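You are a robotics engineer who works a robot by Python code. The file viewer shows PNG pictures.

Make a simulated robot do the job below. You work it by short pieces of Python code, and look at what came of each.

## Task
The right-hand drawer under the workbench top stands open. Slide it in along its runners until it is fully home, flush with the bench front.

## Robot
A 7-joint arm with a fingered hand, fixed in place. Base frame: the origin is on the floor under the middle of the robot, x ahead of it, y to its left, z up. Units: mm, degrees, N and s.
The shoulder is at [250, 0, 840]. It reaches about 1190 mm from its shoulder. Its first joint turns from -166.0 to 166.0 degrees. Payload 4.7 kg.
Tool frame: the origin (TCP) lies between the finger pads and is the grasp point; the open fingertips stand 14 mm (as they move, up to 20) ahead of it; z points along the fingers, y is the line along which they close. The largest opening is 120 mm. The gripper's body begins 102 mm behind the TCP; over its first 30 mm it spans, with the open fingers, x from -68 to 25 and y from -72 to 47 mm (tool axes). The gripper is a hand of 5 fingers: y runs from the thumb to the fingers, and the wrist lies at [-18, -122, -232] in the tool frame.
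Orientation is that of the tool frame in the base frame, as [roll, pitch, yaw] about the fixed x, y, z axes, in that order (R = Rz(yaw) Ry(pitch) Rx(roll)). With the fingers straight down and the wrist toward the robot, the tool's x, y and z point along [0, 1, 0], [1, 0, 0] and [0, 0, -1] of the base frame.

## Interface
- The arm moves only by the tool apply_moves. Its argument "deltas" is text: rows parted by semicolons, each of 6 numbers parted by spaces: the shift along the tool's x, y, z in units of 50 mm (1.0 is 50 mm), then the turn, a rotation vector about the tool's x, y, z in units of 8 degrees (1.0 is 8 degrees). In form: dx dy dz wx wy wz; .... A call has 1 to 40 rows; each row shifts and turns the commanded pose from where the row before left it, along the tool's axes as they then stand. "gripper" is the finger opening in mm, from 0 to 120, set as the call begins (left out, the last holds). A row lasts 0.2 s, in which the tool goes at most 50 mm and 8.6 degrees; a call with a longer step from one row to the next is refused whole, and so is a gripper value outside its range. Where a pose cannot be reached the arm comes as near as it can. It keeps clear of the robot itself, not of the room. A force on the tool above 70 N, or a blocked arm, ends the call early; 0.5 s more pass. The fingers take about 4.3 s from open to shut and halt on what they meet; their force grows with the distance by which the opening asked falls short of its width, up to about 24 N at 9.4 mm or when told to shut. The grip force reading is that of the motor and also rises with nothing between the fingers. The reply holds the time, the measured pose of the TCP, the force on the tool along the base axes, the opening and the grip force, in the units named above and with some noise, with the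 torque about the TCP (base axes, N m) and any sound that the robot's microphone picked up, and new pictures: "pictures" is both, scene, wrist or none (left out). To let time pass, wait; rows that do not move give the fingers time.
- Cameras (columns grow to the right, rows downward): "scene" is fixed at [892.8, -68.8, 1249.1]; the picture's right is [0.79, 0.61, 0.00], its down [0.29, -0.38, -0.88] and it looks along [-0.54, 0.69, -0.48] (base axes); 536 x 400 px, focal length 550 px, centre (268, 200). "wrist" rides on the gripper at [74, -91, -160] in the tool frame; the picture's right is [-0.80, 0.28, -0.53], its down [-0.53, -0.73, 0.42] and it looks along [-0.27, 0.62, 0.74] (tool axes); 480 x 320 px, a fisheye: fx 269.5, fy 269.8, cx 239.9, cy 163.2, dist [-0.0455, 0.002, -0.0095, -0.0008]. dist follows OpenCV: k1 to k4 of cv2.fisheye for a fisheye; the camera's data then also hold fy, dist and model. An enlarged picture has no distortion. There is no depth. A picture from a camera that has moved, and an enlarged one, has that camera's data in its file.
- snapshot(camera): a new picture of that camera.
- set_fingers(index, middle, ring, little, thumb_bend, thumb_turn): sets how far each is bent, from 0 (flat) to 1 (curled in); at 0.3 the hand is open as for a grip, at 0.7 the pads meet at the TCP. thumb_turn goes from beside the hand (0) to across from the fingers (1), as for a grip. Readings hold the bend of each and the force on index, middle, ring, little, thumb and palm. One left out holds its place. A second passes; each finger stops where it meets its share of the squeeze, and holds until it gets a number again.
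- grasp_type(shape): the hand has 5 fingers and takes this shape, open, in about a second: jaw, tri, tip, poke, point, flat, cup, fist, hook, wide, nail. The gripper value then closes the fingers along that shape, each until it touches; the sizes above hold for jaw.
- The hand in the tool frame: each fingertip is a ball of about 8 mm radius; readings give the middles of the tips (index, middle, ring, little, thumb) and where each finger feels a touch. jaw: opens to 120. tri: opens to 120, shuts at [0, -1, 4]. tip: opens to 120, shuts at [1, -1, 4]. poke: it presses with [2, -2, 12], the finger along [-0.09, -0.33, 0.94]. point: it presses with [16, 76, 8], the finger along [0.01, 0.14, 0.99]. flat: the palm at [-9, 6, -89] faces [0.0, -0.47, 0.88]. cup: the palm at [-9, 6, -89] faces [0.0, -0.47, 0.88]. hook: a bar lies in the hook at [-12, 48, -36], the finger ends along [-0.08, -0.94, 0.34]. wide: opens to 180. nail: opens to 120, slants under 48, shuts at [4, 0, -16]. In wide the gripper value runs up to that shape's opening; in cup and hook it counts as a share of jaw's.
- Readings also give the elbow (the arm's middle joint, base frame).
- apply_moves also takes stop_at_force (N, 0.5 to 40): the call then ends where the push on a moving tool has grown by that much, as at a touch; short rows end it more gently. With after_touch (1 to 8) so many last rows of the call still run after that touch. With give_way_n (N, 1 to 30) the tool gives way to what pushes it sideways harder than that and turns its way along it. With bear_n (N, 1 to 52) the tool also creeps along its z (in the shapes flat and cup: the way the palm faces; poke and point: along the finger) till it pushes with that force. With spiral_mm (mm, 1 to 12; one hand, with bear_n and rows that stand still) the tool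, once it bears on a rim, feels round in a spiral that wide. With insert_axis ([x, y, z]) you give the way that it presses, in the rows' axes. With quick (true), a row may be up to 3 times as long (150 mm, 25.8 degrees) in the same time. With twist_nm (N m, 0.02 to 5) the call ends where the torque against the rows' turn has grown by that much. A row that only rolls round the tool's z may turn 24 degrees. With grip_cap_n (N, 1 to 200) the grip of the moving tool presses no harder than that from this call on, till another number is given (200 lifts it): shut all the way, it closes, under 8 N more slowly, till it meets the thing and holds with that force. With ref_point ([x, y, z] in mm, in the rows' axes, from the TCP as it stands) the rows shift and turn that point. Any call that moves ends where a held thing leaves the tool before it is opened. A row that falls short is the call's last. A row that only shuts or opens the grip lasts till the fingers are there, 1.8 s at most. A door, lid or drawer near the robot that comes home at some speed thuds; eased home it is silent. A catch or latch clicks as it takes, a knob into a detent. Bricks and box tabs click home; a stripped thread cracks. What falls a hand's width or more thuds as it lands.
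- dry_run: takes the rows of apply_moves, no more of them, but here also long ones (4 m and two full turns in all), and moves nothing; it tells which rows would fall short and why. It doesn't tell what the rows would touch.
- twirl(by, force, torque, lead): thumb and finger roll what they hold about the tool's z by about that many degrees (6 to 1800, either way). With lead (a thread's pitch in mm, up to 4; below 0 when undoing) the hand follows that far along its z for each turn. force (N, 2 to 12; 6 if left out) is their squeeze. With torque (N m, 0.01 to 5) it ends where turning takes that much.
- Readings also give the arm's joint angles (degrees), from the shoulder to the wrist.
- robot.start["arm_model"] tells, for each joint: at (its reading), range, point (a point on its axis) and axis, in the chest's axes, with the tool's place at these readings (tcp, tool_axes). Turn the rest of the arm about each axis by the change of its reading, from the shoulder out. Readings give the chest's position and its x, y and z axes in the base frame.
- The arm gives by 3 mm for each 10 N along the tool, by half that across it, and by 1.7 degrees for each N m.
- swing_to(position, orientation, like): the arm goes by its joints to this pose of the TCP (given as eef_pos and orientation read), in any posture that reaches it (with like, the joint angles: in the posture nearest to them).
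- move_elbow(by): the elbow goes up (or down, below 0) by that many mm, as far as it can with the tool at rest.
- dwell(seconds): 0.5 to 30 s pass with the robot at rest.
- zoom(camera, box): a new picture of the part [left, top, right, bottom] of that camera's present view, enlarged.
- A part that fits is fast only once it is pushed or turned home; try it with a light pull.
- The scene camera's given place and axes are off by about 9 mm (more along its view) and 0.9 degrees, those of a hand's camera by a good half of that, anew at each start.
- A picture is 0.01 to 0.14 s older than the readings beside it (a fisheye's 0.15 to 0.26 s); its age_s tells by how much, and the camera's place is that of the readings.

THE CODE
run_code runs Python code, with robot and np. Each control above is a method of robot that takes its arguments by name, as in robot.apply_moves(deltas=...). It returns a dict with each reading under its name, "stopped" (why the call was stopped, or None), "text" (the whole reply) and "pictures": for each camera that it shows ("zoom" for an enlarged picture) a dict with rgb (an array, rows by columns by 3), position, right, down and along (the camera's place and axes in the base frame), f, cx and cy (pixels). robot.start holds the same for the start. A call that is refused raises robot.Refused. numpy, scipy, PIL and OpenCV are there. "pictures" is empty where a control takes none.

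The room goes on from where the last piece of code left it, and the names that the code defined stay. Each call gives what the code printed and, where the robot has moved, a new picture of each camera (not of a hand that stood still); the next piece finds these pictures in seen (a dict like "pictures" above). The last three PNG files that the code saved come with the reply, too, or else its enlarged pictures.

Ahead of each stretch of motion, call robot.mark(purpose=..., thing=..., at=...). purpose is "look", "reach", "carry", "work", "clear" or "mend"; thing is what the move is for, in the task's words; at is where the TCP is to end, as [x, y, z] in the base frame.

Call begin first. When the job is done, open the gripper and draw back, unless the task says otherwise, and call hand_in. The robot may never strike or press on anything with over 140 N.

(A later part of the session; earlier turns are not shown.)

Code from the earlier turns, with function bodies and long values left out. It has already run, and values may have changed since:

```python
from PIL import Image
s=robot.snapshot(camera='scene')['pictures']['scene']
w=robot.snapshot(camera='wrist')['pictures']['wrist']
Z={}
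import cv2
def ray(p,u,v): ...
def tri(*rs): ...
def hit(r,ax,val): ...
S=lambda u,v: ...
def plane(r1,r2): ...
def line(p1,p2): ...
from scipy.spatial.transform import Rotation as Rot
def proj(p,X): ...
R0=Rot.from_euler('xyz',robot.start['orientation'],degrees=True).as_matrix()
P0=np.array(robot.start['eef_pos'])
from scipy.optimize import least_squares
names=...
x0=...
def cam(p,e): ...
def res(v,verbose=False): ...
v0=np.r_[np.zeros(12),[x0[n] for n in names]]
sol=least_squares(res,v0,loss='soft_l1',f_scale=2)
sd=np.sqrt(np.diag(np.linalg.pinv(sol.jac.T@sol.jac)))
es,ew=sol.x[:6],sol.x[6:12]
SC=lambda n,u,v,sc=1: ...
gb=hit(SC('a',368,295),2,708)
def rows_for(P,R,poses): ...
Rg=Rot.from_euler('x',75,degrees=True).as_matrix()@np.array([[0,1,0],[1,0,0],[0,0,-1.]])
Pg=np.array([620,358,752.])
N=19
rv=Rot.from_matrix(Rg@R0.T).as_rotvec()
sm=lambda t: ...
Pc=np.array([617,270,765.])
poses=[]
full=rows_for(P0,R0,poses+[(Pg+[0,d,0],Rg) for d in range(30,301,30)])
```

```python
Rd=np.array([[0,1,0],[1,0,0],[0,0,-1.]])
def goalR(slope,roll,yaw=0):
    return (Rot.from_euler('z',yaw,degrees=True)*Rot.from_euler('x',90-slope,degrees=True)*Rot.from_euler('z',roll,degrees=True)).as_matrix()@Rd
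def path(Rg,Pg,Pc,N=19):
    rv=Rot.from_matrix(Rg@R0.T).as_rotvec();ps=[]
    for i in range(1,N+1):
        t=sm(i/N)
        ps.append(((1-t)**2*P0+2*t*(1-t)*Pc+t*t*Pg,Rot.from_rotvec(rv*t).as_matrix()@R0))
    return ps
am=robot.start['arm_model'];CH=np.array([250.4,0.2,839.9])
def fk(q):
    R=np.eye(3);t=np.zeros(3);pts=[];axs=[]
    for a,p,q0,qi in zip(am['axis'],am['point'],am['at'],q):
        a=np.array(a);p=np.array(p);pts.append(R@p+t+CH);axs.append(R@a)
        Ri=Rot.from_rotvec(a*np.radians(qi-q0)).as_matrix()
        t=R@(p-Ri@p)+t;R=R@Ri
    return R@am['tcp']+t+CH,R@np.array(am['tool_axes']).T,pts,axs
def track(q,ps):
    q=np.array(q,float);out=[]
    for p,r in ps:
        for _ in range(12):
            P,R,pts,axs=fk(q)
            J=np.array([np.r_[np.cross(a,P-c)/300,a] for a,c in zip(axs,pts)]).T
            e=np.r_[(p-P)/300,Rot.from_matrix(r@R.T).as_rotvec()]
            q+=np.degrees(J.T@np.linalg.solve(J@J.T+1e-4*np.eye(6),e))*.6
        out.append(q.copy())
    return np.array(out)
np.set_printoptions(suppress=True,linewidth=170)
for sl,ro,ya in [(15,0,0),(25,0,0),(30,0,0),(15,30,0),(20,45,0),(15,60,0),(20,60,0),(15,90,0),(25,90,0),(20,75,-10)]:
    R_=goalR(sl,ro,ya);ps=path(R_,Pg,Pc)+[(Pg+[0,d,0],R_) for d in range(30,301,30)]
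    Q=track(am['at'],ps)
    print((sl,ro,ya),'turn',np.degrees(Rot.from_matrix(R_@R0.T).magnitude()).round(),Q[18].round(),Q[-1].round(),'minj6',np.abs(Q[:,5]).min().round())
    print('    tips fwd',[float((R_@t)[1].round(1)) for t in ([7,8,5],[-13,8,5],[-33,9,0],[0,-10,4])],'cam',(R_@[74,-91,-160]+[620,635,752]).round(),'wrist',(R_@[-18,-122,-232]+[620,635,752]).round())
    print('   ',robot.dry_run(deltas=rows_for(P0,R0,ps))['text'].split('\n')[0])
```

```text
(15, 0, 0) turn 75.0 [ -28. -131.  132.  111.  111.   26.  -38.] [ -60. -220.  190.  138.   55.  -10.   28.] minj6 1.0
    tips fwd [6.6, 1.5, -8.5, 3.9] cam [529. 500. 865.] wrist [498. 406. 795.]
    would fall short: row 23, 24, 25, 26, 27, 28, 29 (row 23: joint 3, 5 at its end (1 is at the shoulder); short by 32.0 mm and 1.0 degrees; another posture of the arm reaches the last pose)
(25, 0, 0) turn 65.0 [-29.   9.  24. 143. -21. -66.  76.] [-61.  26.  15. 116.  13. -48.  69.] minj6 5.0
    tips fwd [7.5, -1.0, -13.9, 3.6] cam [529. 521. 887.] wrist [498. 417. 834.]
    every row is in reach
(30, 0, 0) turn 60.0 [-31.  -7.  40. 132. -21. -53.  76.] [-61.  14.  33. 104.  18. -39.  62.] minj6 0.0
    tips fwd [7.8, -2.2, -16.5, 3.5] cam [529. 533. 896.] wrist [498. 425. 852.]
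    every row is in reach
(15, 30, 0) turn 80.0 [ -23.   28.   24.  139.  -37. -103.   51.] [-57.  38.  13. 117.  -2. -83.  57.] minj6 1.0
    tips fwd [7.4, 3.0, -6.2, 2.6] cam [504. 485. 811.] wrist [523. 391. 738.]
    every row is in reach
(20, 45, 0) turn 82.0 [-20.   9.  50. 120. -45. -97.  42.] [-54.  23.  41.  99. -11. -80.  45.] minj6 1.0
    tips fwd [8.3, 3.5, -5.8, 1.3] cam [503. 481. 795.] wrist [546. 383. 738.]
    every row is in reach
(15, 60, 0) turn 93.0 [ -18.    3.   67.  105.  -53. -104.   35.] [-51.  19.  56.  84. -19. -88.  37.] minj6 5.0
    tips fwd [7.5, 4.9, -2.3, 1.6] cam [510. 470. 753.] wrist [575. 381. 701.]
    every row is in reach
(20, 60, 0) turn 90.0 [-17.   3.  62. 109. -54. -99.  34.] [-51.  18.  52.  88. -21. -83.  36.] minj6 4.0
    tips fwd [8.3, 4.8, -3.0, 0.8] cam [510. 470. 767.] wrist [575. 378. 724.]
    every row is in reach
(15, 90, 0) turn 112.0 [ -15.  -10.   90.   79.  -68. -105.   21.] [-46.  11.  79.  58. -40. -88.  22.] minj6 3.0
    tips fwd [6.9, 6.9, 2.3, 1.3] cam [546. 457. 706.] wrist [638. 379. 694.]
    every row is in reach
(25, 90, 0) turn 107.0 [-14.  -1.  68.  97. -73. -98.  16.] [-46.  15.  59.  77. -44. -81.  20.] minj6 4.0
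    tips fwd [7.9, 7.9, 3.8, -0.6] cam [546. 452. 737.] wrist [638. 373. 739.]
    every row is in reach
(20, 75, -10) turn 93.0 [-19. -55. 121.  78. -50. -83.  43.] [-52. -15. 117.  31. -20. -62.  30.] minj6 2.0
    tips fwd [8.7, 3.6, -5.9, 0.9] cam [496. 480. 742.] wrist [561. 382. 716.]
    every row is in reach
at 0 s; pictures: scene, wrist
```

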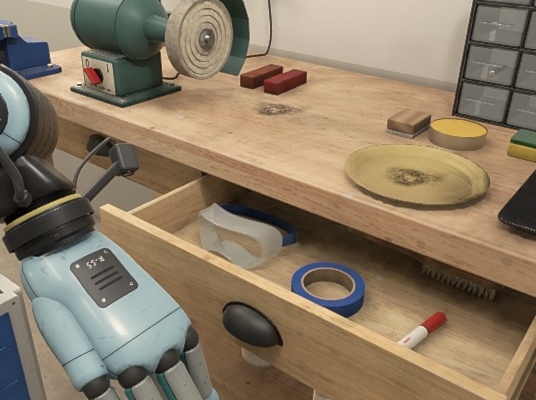

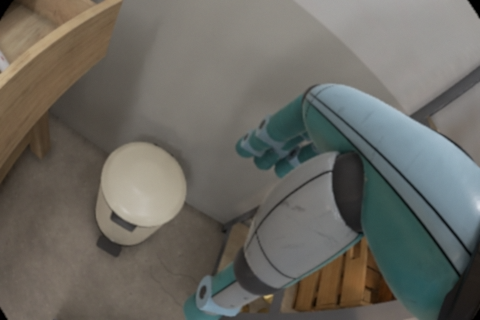

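```python
q0=np.array(am['at'])
Rg=goalR(25,20,0);Pg=np.array([622,358,752.])
def ik(p,r,qs):
    def f(q):
        P,R,_,_=fk(q)
        return np.r_[P-p,np.degrees(Rot.from_matrix(R@r.T).as_rotvec())*5,(q-q0)*0.01]
    return least_squares(f,qs).x
qg=ik(Pg,Rg,[-25,0,40,130,-30,-70,60]);print(qg.round())
N=21;poses=[]
Pf0,Rf0,_,_=fk(q0)
for i in range(1,N+1):
    t=sm(i/N);P,R,pts,_=fk(q0+(qg-q0)*t);poses.append((P,R))
    if i%2: print(i,P.round(),'cam',(P+R@[74,-91,-160]).round(),'wr',pts[5].round(),'j3',pts[2].round(),'j4',pts[3].round())
poses[-1]=(Pg,Rg)
reach=rows_for(P0,R0,poses)
A=np.array([[float(x) for x in r.split()] for r in reach.split(';')]);print(np.linalg.norm(A[:,:3],axis=1).max()*50,np.linalg.norm(A[:,3:],axis=1).max()*8, np.linalg.norm(A[:,:3],axis=1).sum()*50,np.linalg.norm(Pg-P0))
print(robot.dry_run(deltas=rows_for(P0,R0,poses+[(Pg+[0,d,0],Rg) for d in range(30,301,30)]))['text'])
```

```text
[-25. -22.  70. 114. -33. -67.  69.]
1 [613. 143. 871.] cam [ 521.  216. 1031.] wr [ 490.  123. 1103.] j3 [ 130.  -62. 1043.] j4 [ 141.  -56. 1290.]
3 [623. 159. 861.] cam [ 526.  222. 1022.] wr [ 496.  126. 1089.] j3 [ 132.  -61. 1044.] j4 [ 153.  -49. 1290.]
5 [637. 188. 843.] cam [ 534.  233. 1007.] wr [ 507.  130. 1065.] j3 [ 135.  -58. 1047.] j4 [ 175.  -38. 1290.]
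7 [651. 225. 822.] cam [541. 245. 986.] wr [ 518.  134. 1030.] j3 [ 139.  -56. 1050.] j4 [ 204.  -23. 1286.]
9 [660. 264. 801.] cam [545. 254. 962.] wr [527. 137. 989.] j3 [ 144.  -52. 1053.] j4 [ 236.   -7. 1278.]
11 [661. 299. 782.] cam [544. 258. 937.] wr [532. 138. 945.] j3 [ 150.  -49. 1057.] j4 [ 269.    9. 1266.]
13 [656. 327. 768.] cam [539. 256. 912.] wr [532. 136. 900.] j3 [ 156.  -45. 1060.] j4 [ 299.   24. 1249.]
15 [646. 345. 759.] cam [531. 249. 889.] wr [528. 132. 859.] j3 [ 161.  -42. 1063.] j4 [ 325.   36. 1231.]
17 [634. 354. 754.] cam [522. 240. 871.] wr [521. 128. 827.] j3 [ 165.  -40. 1065.] j4 [ 344.   44. 1214.]
19 [626. 357. 752.] cam [514. 232. 859.] wr [516. 124. 805.] j3 [ 168.  -38. 1066.] j4 [ 356.   49. 1202.]
21 [622. 358. 752.] cam [511. 229. 854.] wr [513. 123. 797.] j3 [ 169.  -38. 1067.] j4 [ 360.   51. 1197.]
23.01259383468104 4.899474061570283 274.3709945910029 248.7826963436163
every row is in reach
fingertips at the last pose, as now bent (base frame): [[683.0, 675.0, 778.0], [690.0, 668.0, 761.0], [697.0, 655.0, 746.0], [702.0, 628.0, 739.0], [556.0, 651.0, 730.0]]
at 0 s; pictures: scene, wrist
```

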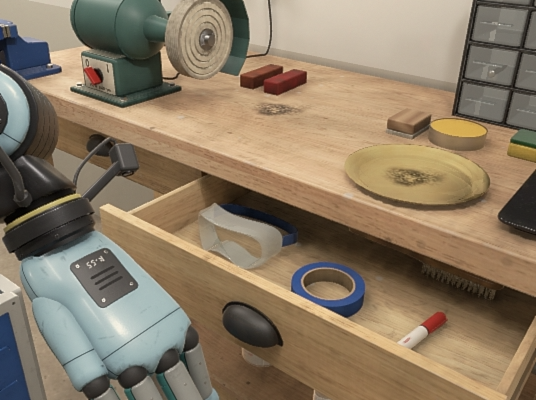

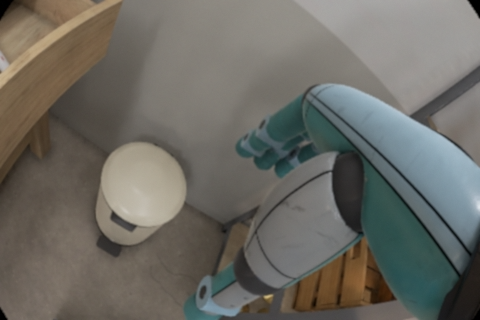

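```python
robot.mark(purpose='reach',thing='right-hand drawer',at=Pg.tolist())
r=robot.apply_moves(deltas=reach,gripper=0)
print(r['text'])
```

```text
time_s: 5.0
eef_pos: [621.9, 358.2, 753.1]
orientation: [143.7, -58.4, 130.7]
force: [-0.8, -0.5, 0.4]
moment: [-0.01, 0.0, 0.01]
grip_width: 0.0
gripper_force: 3.1
shape: jaw
bend: [0.7, 0.71, 0.71, 0.44, 0.72, 1.0]
finger forces: [0.0, 0.1, 0.1, 0.1, 0.0, 0.0]
fingertips: [[7.7, 6.5, 4.7], [-13.1, 2.7, 4.7], [-32.0, 5.1, 0.8], [-50.6, 49.8, -15.3], [-0.7, -5.9, 2.6]]
joint angles: [-25.2, -19.7, 68.0, 115.5, -32.2, -67.3, 68.1]
elbow: [366.5, 55.0, 1200.7]
joints allow a turn about the tool's z of: [70.0, -290.0]
chest position: [250.4, 0.3, 839.9]
chest axes: [[1.0, 0.0, -0.0001], [0.0, 1.0, -0.0001], [0.0001, 0.0001, 1.0]]
at 5 s; pictures: scene, wrist
```

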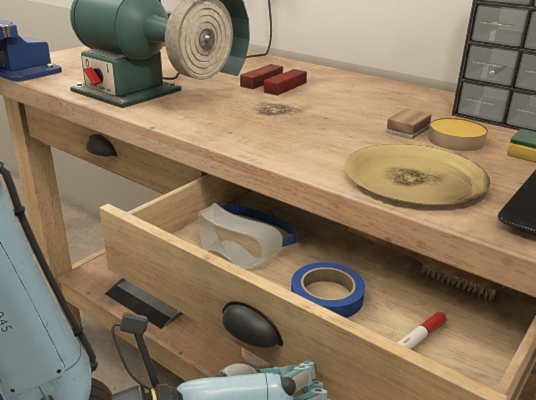

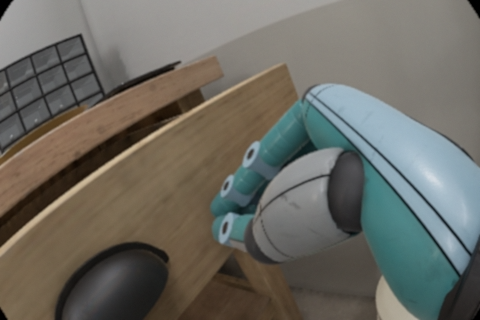

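```python
last=r
for n,(cn,b) in dict(i=('scene',[0,80,220,230]),j=('wrist',[40,40,330,320]),k=('scene',[0,85,130,182])).items():
    rr_=robot.zoom(camera=cn,box=b); p=rr_['pictures']['zoom']; Z[n]=p
    Image.fromarray(cv2.resize(p['rgb'],None,fx=2,fy=2,interpolation=cv2.INTER_CUBIC)).save(n+'.png')
```

```text
at 5 s; pictures: i.png, j.png, k.png
```

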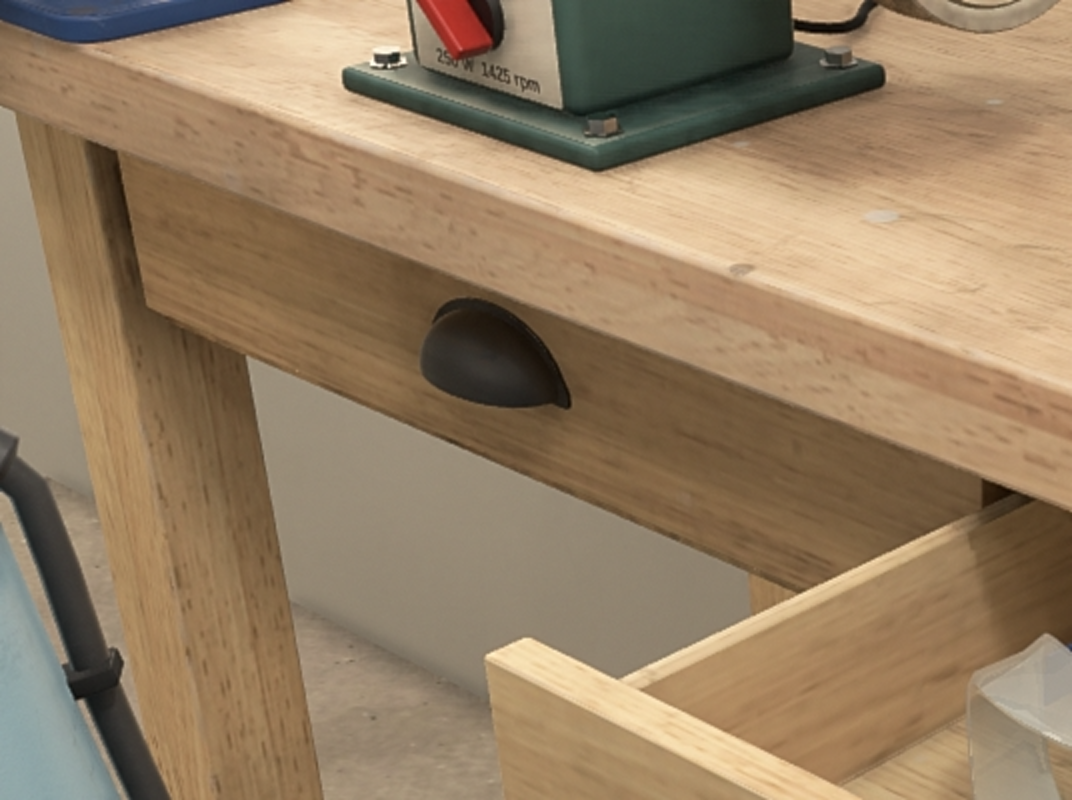

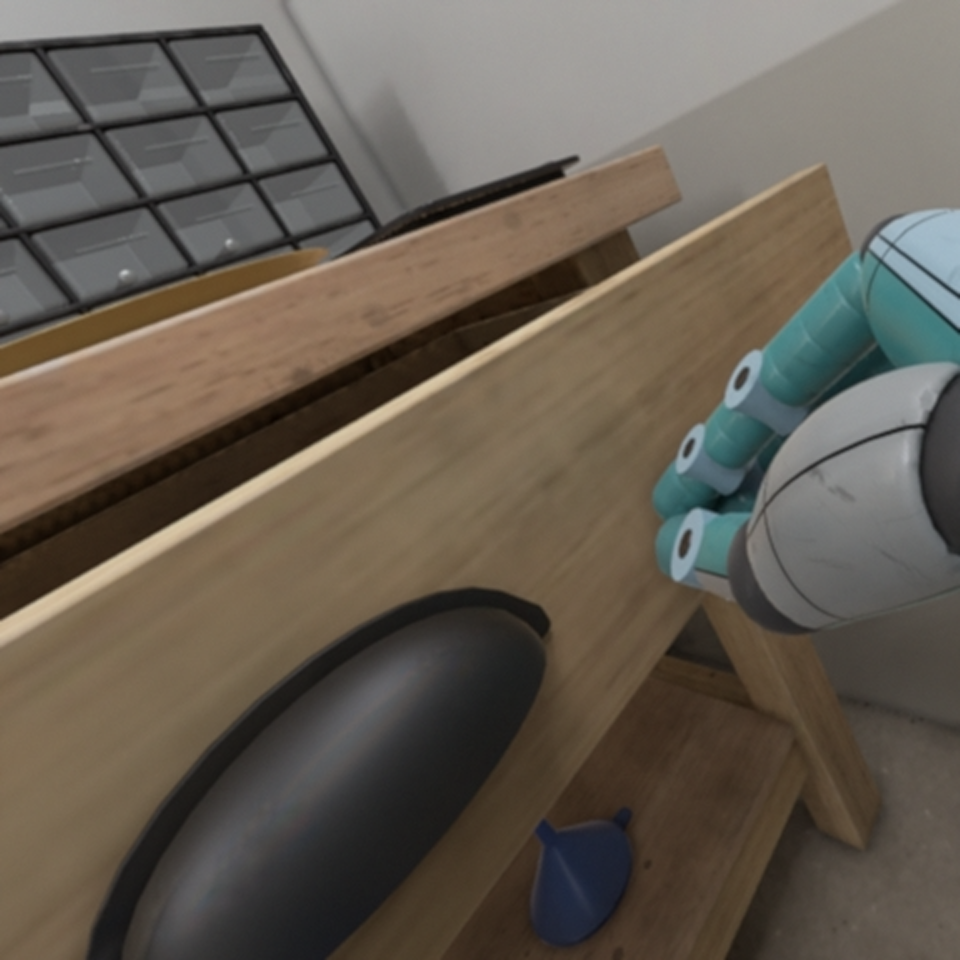

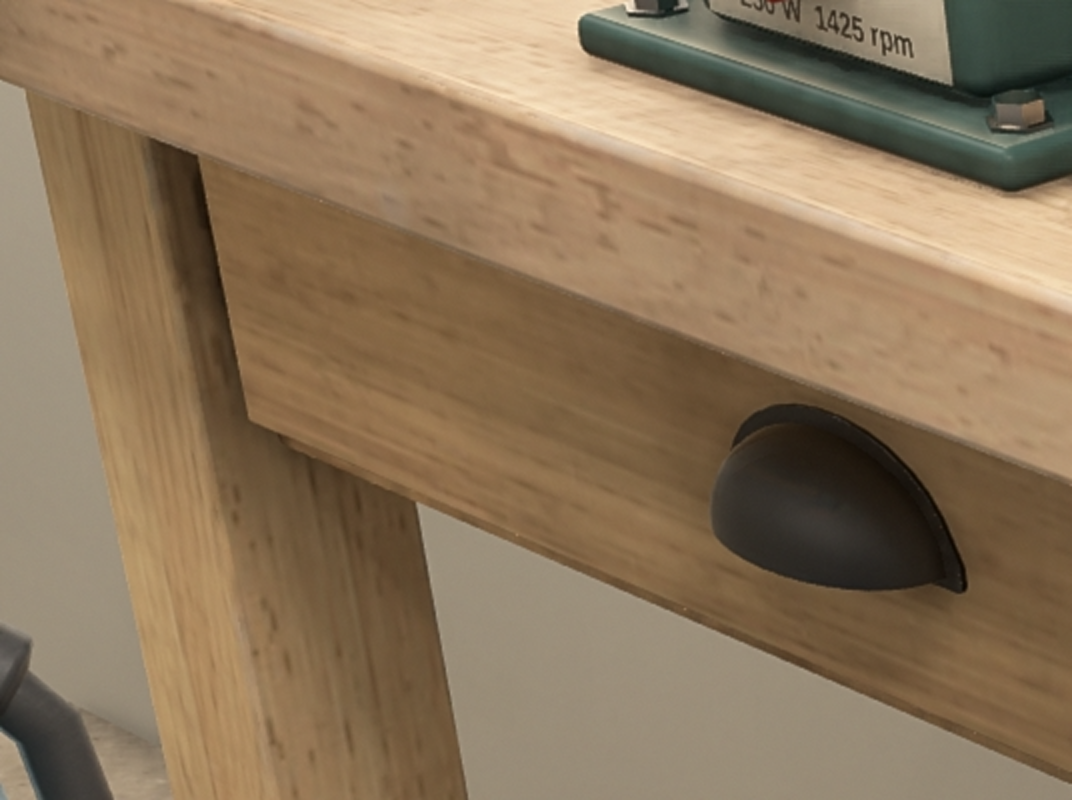

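```python
print('left handle right end',hit(SC('k',963,591,2),2,738.7),'left corner',hit(SC('k',249,419,2),2,694.1))
def pose(r): return np.array(r['eef_pos']),Rot.from_euler('xyz',r['orientation'],degrees=True).as_matrix()
P1,R1=pose(last)
def WC(n,u,v,sc,R): 
    T=R@R0.T
    return ray(cam(Z[n],np.r_[T@ew[:3],T@ew[3:]]),u/sc,v/sc)
print('handle end',tri(WC('j',548,630,2,R1),WC('f',119,463,2,R0),SC('b',246,255)))
print('front corner',tri(WC('j',826,167,2,R1),WC('h',806,692,2,R0)))
print('bench corner',tri(WC('j',681,198,2,R1),WC('h',618,399,2,R0)))
print('bench knot',tri(WC('j',302,377,2,R1),SC('d',415,87,2)))
print([ (P1+R1@t).round() for t in last['fingertips']])
```

```text
left handle right end [-101.3  655.7  738.7] left corner [-480.9  657.3  694.1]
handle end (array([573.6, 391.9, 741.5]), [np.float64(2.3), np.float64(2.2), np.float64(1.6)])
front corner (array([834.5, 386.9, 823. ]), [np.float64(0.2), np.float64(0.2)])
bench corner (array([944.1, 580.1, 831.1]), [np.float64(0.6), np.float64(0.6)])
bench knot (array([615.2, 592.1, 830.4]), [np.float64(2.9), np.float64(2.9)])
[array([625., 366., 760.]), array([629., 358., 741.]), array([638., 347., 727.]), array([686., 331., 732.]), array([617., 359., 750.])]
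at 5 s; pictures: none, as the robot has not moved
```

```python
hp=[]
for nm,(u,v),x in [('mcp',(872,245),24),('mcp2',(905,212),24),('pip',(742,378),21),('piptop',(755,352),19),('dip',(689,448),18),('back',(958,210),24)]:
    o,d=WC('j',u,v,2,R1);t=hit((R1.T@(o-P1),R1.T@d),0,x);hp.append(t)
    print(nm,t,'at home',(np.array([622,640,752])+Rg@t).round(),' lower',(np.array([622,640,737])+goalR(21,20)@t).round())
R2=goalR(21,20)
ps=[(np.array([622,370,738.]),R2)]+[(np.array([622,y,737.]),R2) for y in range(400,671,30)]
print(robot.dry_run(deltas=rows_for(Pg,Rg,ps))['text'])
print(track(last['joint angles'],ps).round()[[0,-1]])
```

```text
mcp [ 24.   23.4 -95.5] at home [636. 566. 820.]  lower [636. 562. 800.]
mcp2 [  24.    25.6 -104.7] at home [638. 558. 825.]  lower [638. 553. 804.]
pip [ 21.   17.7 -43.1] at home [631. 612. 794.]  lower [631. 609. 777.]
piptop [ 19.   31.3 -41.3] at home [645. 615. 795.]  lower [645. 612. 778.]
dip [ 18.    8.1 -14.3] at home [623. 635. 776.]  lower [623. 634. 761.]
back [  24.     9.4 -118.5] at home [623. 543. 825.]  lower [623. 539. 804.]
every row is in reach
fingertips at the last pose, as now bent (base frame): [[625.0, 679.0, 745.0], [629.0, 670.0, 726.0], [638.0, 661.0, 711.0], [686.0, 645.0, 715.0], [616.0, 672.0, 735.0]]
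[[-27. -17.  72. 112. -30. -73.  68.]
 [-59.   5.  64.  83.   4. -57.  60.]]
at 5 s; pictures: scene, wrist
```

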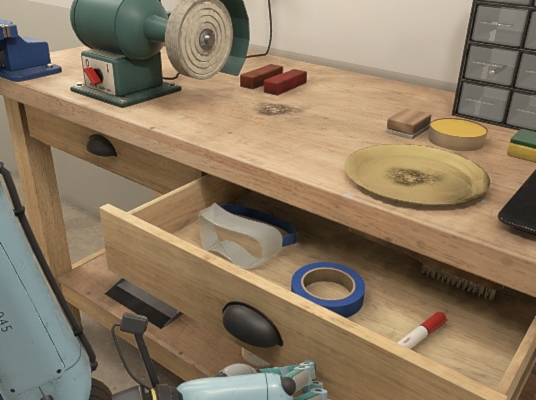

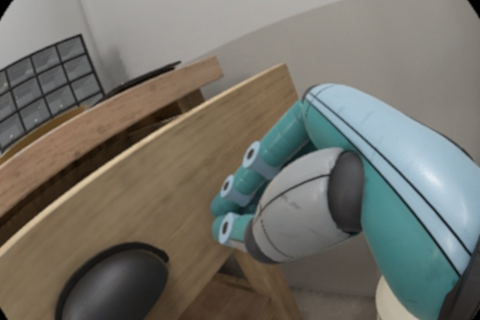

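```python
R2=goalR(22,20)
ps=[(np.array([622,361,749.]),goalR(24,20)),(np.array([622,365,746.]),goalR(23,20)),(np.array([622,370,744.]),R2)]
ps+=[(np.array([622,y,744.]),R2) for y in np.linspace(377,615,35)]
robot.mark(purpose='work',thing='right-hand drawer',at=[622,615,744])
r=robot.apply_moves(deltas=rows_for(Pg,Rg,ps),stop_at_force=25)
print(r['text']);last=r
```

```text
time_s: 16.1
eef_pos: [621.1, 616.1, 745.1]
orientation: [139.2, -60.9, 134.7]
force: [0.1, 0.1, 0.6]
moment: [-0.05, 0.01, -0.03]
grip_width: 0.0
gripper_force: 3.2
shape: jaw
bend: [0.7, 0.71, 0.71, 0.44, 0.67, 1.0]
finger forces: [0.0, 0.0, 0.1, 0.0, 0.0, 0.0]
fingertips: [[7.8, 2.3, 4.0], [-12.7, 2.6, 5.6], [-32.0, 5.1, 0.8], [-50.6, 49.8, -15.3], [-2.2, -10.3, 2.8]]
joint angles: [-55.4, -0.6, 65.1, 90.0, 0.2, -58.4, 61.4]
elbow: [383.3, 194.3, 1151.1]
joints allow a turn about the tool's z of: [250.0, -320.0]
chest position: [250.4, 0.3, 839.9]
chest axes: [[1.0, 0.0001, -0.0001], [-0.0001, 1.0, -0.0001], [0.0001, 0.0001, 1.0]]
heard: click
at 16 s; pictures: scene, wrist
```

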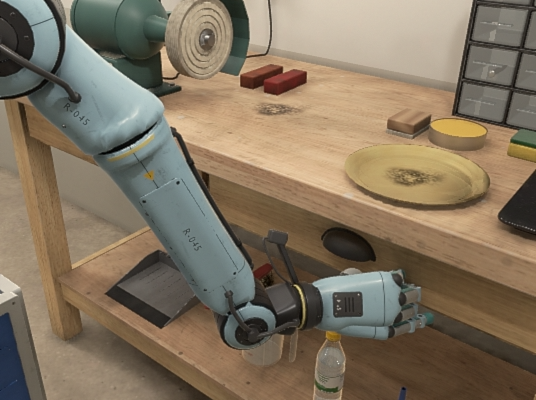

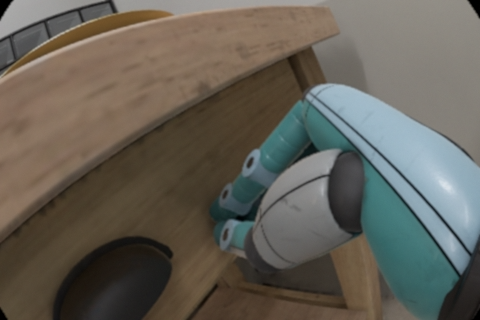

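```python
for n,(cn,b) in dict(l=('scene',[290,205,450,325]),m=('wrist',[40,20,340,320]),n=('scene',[170,150,310,255])).items():
    rr_=robot.zoom(camera=cn,box=b); p=rr_['pictures']['zoom']; Z[n]=p
    Image.fromarray(cv2.resize(p['rgb'],None,fx=2,fy=2,interpolation=cv2.INTER_CUBIC)).save(n+'.png')
```

```text
at 16 s; pictures: l.png, m.png, n.png
```

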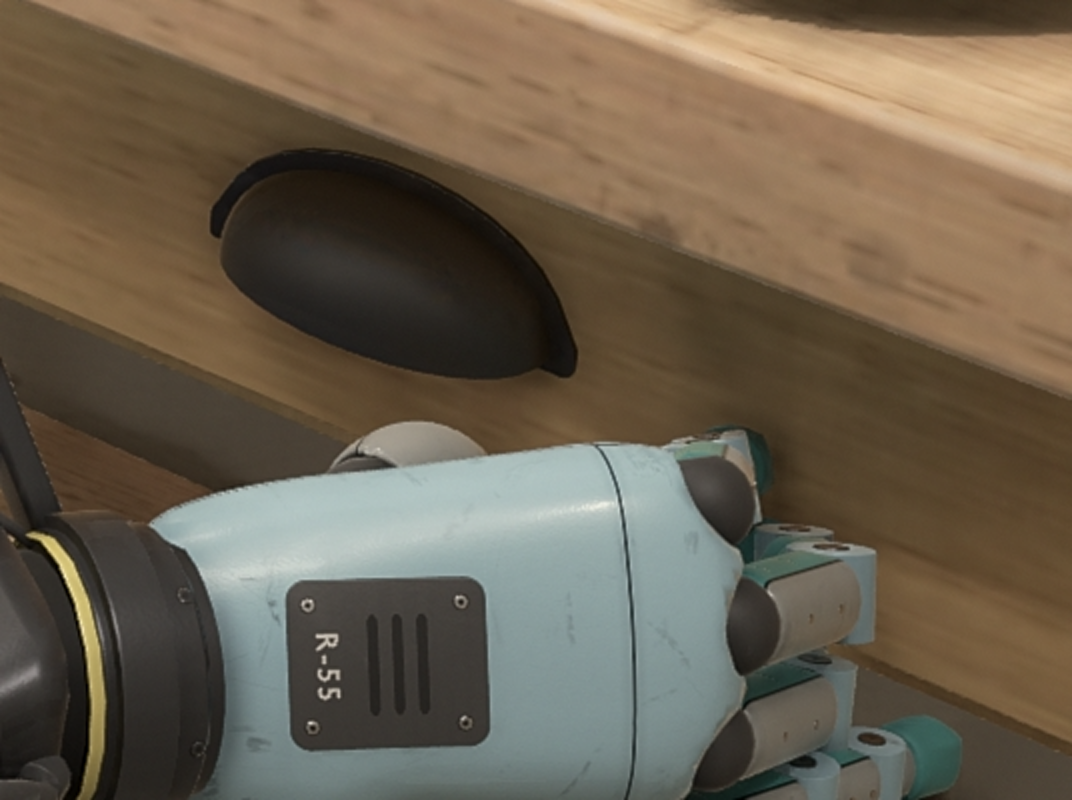

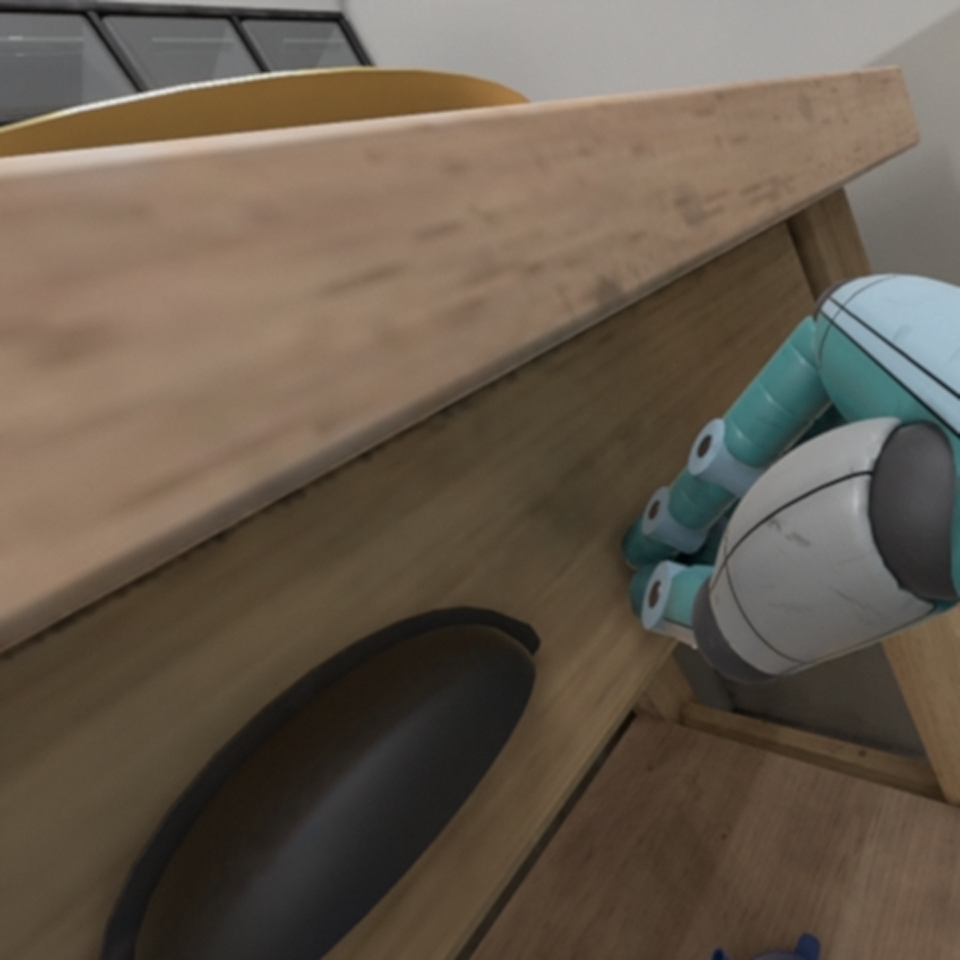

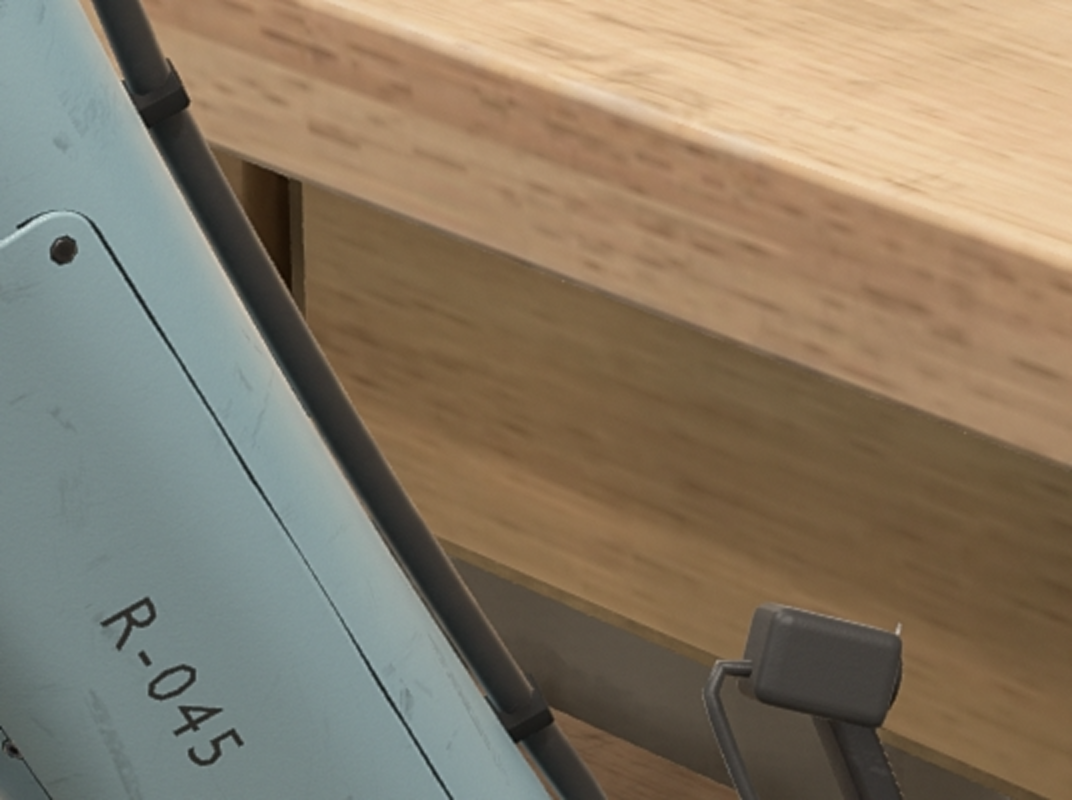

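```python
P2,R2m=pose(last)
print('right handle end (z 738.7)',hit(SC('l',572,376,2),2,738.7),' left',hit(SC('k',963,591,2),2,738.7))
print('tri',tri(WC('m',536,651,2,R2m),SC('l',572,376,2)))
print('rail low edge left',[hit(SC(*a,2),2,690) for a in [('k',292,449),('k',1072,783),('i',795,592)]])
print('rail low edge right',[hit(SC(*a,2),2,690) for a in [('n',455,559),('n',712,670),('l',0,296),('l',1072,757)]])
print('front low edge left',[hit(SC(*a,2),2,694.1) for a in [('k',249,419),('k',1072,771)]])
print('front low edge right',[hit(SC(*a,2),2,694.1) for a in [('n',445,540),('n',715,657),('l',0,283),('l',1072,741)]])
print([ (P2+R2m@t).round() for t in last['fingertips']])
# overlay: left front's lower edge and handle line, extended over the right drawer
def ovl(n,pts):
    im=cv2.resize(Z[n]['rgb'],None,fx=2,fy=2,interpolation=cv2.INTER_CUBIC)
    return np.clip(im*1.5,0,255).astype(np.uint8)
for n,b in dict(o=[222,210,312,277],p=[446,300,536,367]).items():
    Z[n]=robot.zoom(camera='scene',box=b)['pictures']['zoom'];Image.fromarray(ovl(n,0)).save(n+'.png')
Image.fromarray(ovl('i',0)).save('i.png')
```

```text
right handle end (z 738.7) [574.1 653.3 738.7]  left [-101.3  655.7  738.7]
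tri (array([575.1, 651. , 740.1]), [np.float64(0.2), np.float64(0.2)])
rail low edge left [array([-456. ,  656.8,  690. ]), array([-63. , 656.9, 690. ]), array([ 50.8, 656. , 690. ])]
rail low edge right [array([248.2, 654.3, 690. ]), array([335.6, 654.1, 690. ]), array([399.3, 653.8, 690. ]), array([712. , 653.7, 690. ])]
front low edge left [array([-480.9,  657.3,  694.1]), array([-62.1, 656.7, 694.1])]
front low edge right [array([244.2, 654.9, 694.1]), array([336.3, 654.2, 694.1]), array([399. , 654. , 694.1]), array([711.1, 654.1, 694.1])]
[array([621., 623., 751.]), array([628., 617., 733.]), array([637., 606., 718.]), array([685., 591., 722.]), array([612., 617., 739.])]
at 16 s; pictures: o.png, p.png, i.png
```

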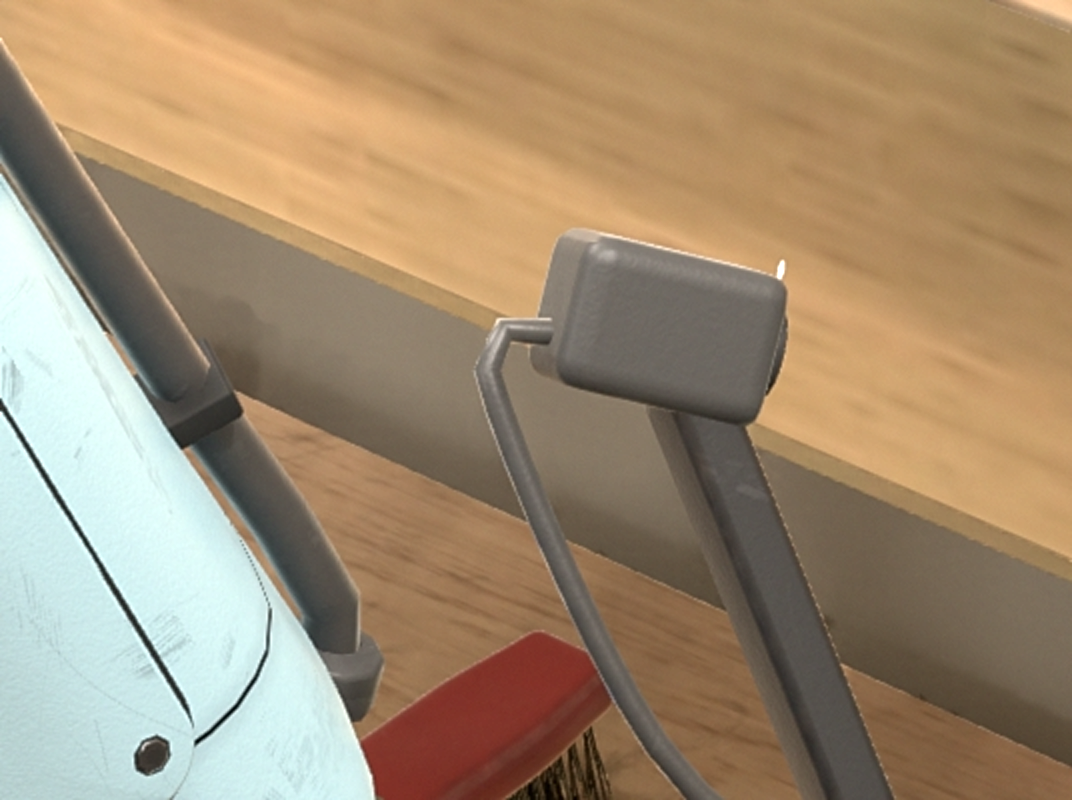

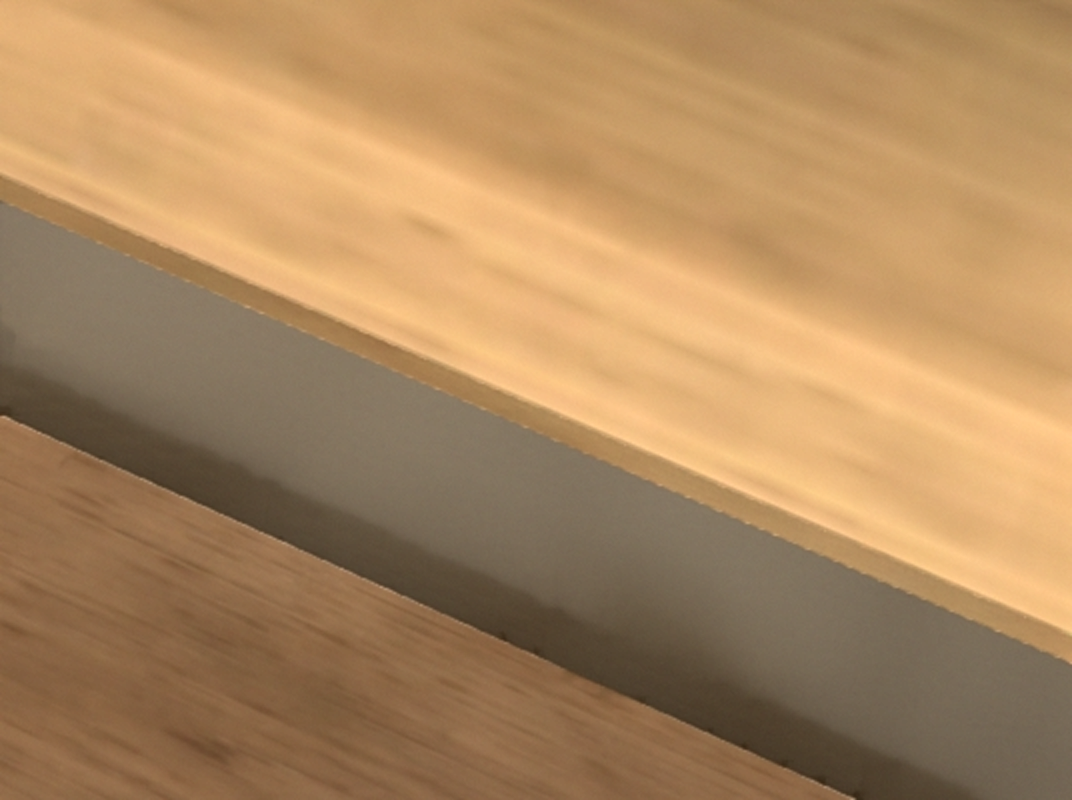

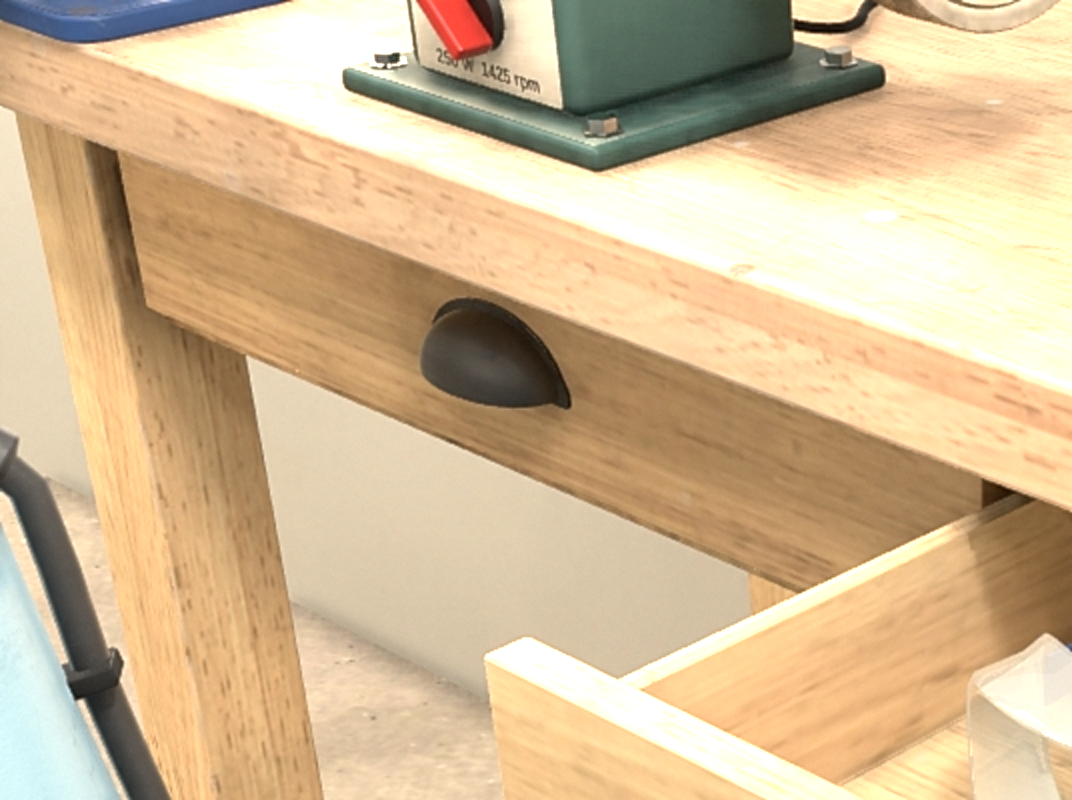

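```python
from scipy.ndimage import map_coordinates,gaussian_filter1d
import matplotlib; matplotlib.use('Agg')
```

```text
Traceback (most recent call last):
  File "code17", line 3, in <module>
    import matplotlib; matplotlib.use('Agg')
    ^^^^^^^^^^^^^^^^^
ModuleNotFoundError: No module named 'matplotlib'
at 16 s; pictures: none, as the robot has not moved
```

```python
from scipy.ndimage import map_coordinates,gaussian_filter1d
ys=np.arange(635,675,0.1)
def prof(n,xa,xb,z=694.1,ys=ys):
    p=cam(Z[n],es);xs=np.arange(xa,xb,1.)
    X=np.stack(np.meshgrid(xs,ys)+(np.full((len(ys),len(xs)),z),) if isinstance(np.meshgrid(xs,ys),tuple) else np.meshgrid(xs,ys)+[np.full((len(ys),len(xs)),z)],-1)-p['position']
    u=p['cx']+p['f']*(X@p['right'])/(X@p['along'])-.5;v=p['cy']+p['f']*(X@p['down'])/(X@p['along'])-.5
    return np.stack([map_coordinates(p['rgb'][...,c].astype(float),[v,u],order=3) for c in range(3)],-1)
cols=[]
for n,xa,xb in [('k',-330,-240),('k',-240,-160),('k',-160,-75),('i',-160,-75),('i',-75,20),('e',-30,20),('o',255,325),('o',375,430),('l',402,445),('l',670,705),('p',715,780)]:
    I=prof(n,xa,xb);cols+= [I,np.zeros((len(ys),4,3))]
    m=I.mean(1);chroma=(m[:,0]-m[:,2])/m.sum(1)
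    g=gaussian_filter1d(chroma,5,order=1);i0=np.argmax(g)
    gl=gaussian_filter1d(m.sum(1),5,order=1);i1=i0+30+np.argmax(gl[i0+30:i0+100])
    print(n,xa,xb,'rail edge %.1f front edge %.1f diff %.1f'%(ys[i0],ys[i1],ys[i1]-ys[i0]))
Image.fromarray(np.clip(np.hstack(cols)[::-1]*1.5,0,255).astype(np.uint8)).save('strip.png')
```

```text
k -330 -240 rail edge 651.9 front edge 656.4 diff 4.5
k -240 -160 rail edge 651.7 front edge 655.8 diff 4.1
k -160 -75 rail edge 651.3 front edge 656.1 diff 4.8
i -160 -75 rail edge 651.6 front edge 656.2 diff 4.6
i -75 20 rail edge 651.2 front edge 655.8 diff 4.6
e -30 20 rail edge 651.0 front edge 655.7 diff 4.7
o 255 325 rail edge 649.3 front edge 655.0 diff 5.7
o 375 430 rail edge 648.8 front edge 654.7 diff 5.9
l 402 445 rail edge 648.4 front edge 654.5 diff 6.1
l 670 705 rail edge 648.6 front edge 653.3 diff 4.7
p 715 780 rail edge 648.2 front edge 653.2 diff 5.0
at 16 s; pictures: strip.png
```

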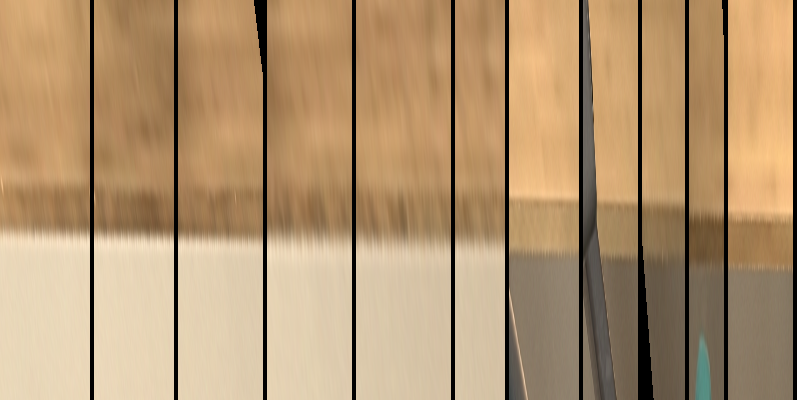

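```python
Pa=np.array([622,615,744.]);Pb=np.array([622,445,760.])
N=17
ps=[(Pa+(Pb-Pa)*sm(i/N),R2) for i in range(1,N+1)]
robot.mark(purpose='clear',thing='right-hand drawer',at=Pb.tolist())
r=robot.apply_moves(deltas=rows_for(Pa,R2,ps),gripper=120)
print(r['text']);last=r
Z['q']=robot.zoom(camera='scene',box=[120,145,290,272])['pictures']['zoom']
Image.fromarray(cv2.resize(Z['q']['rgb'],None,fx=2,fy=2,interpolation=cv2.INTER_CUBIC)).save('q.png')
Image.fromarray(np.clip(prof('q',-50,380)[::-1]*1.5,0,255).astype(np.uint8)).resize((860,400)).save('strip.png')
```

```text
time_s: 20.0
eef_pos: [621.5, 447.7, 760.6]
orientation: [139.2, -60.9, 134.7]
force: [-0.1, 1.1, -0.2]
moment: [0.01, 0.04, 0.0]
grip_width: 112.4
gripper_force: 0.1
shape: jaw
bend: [0.31, 0.3, 0.3, 0.31, 0.34, 0.97]
finger forces: [0.1, 0.0, 0.0, 0.1, 0.0, 0.0]
fingertips: [[6.4, 67.9, 3.9], [-13.2, 68.3, 4.9], [-33.4, 69.3, 1.3], [-51.0, 65.2, -21.4], [0.4, -69.7, 2.0]]
joint angles: [-38.7, -15.1, 68.0, 108.3, -18.2, -65.9, 67.3]
elbow: [373.4, 97.7, 1189.3]
joints allow a turn about the tool's z of: [70.0, -290.0]
chest position: [250.4, 0.3, 839.9]
chest axes: [[1.0, 0.0, -0.0001], [0.0, 1.0, -0.0001], [0.0001, 0.0001, 1.0]]
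at 21 s; pictures: scene, wrist, q.png, strip.png
```

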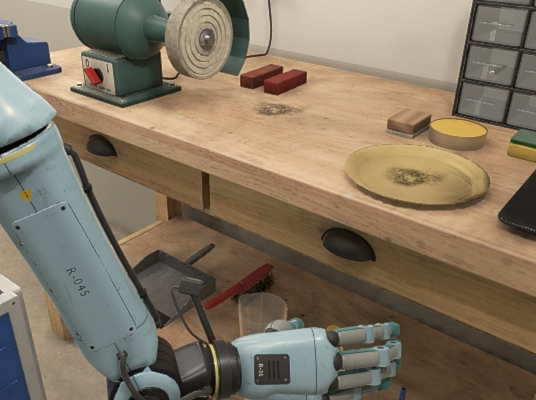

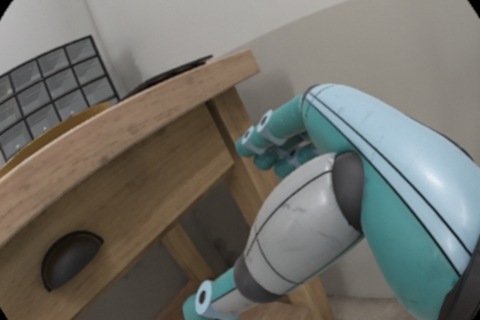

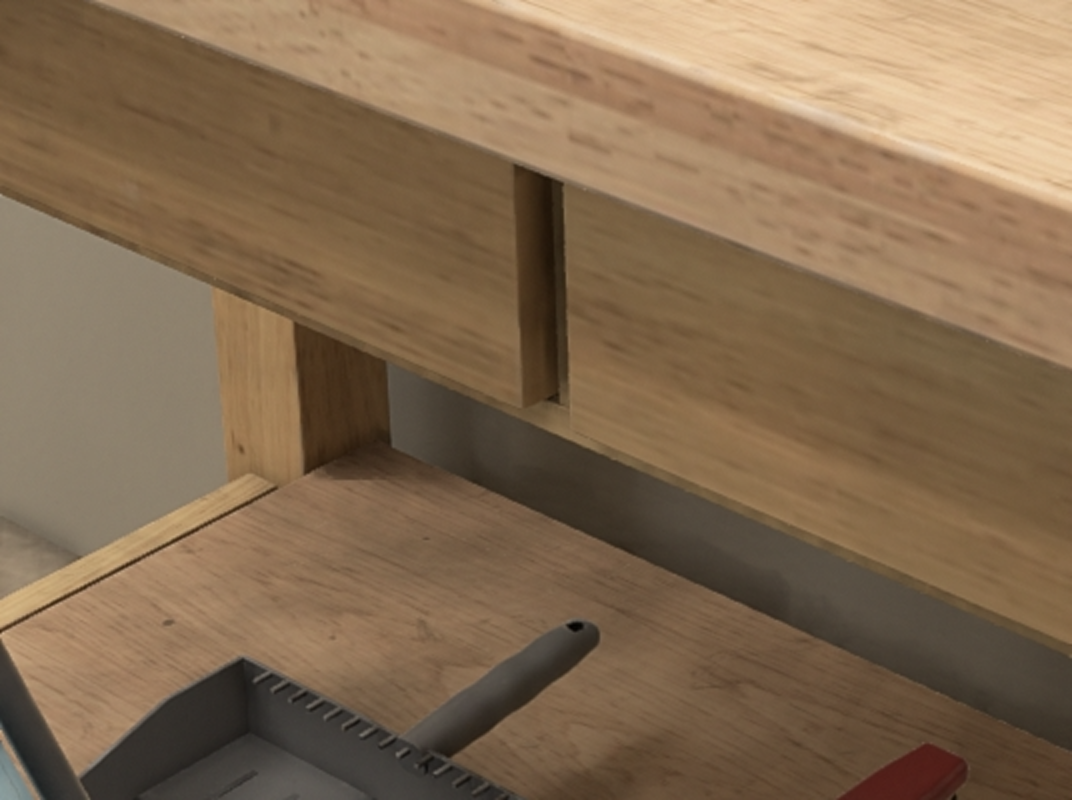

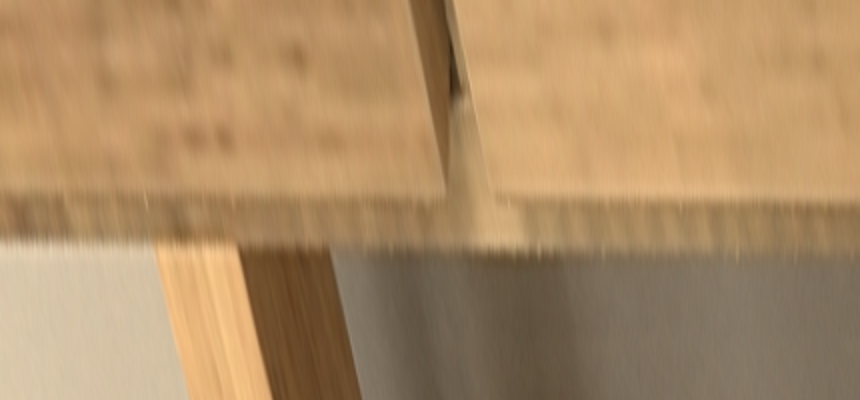

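Request:
hand_in()

```text
Handed in.
```

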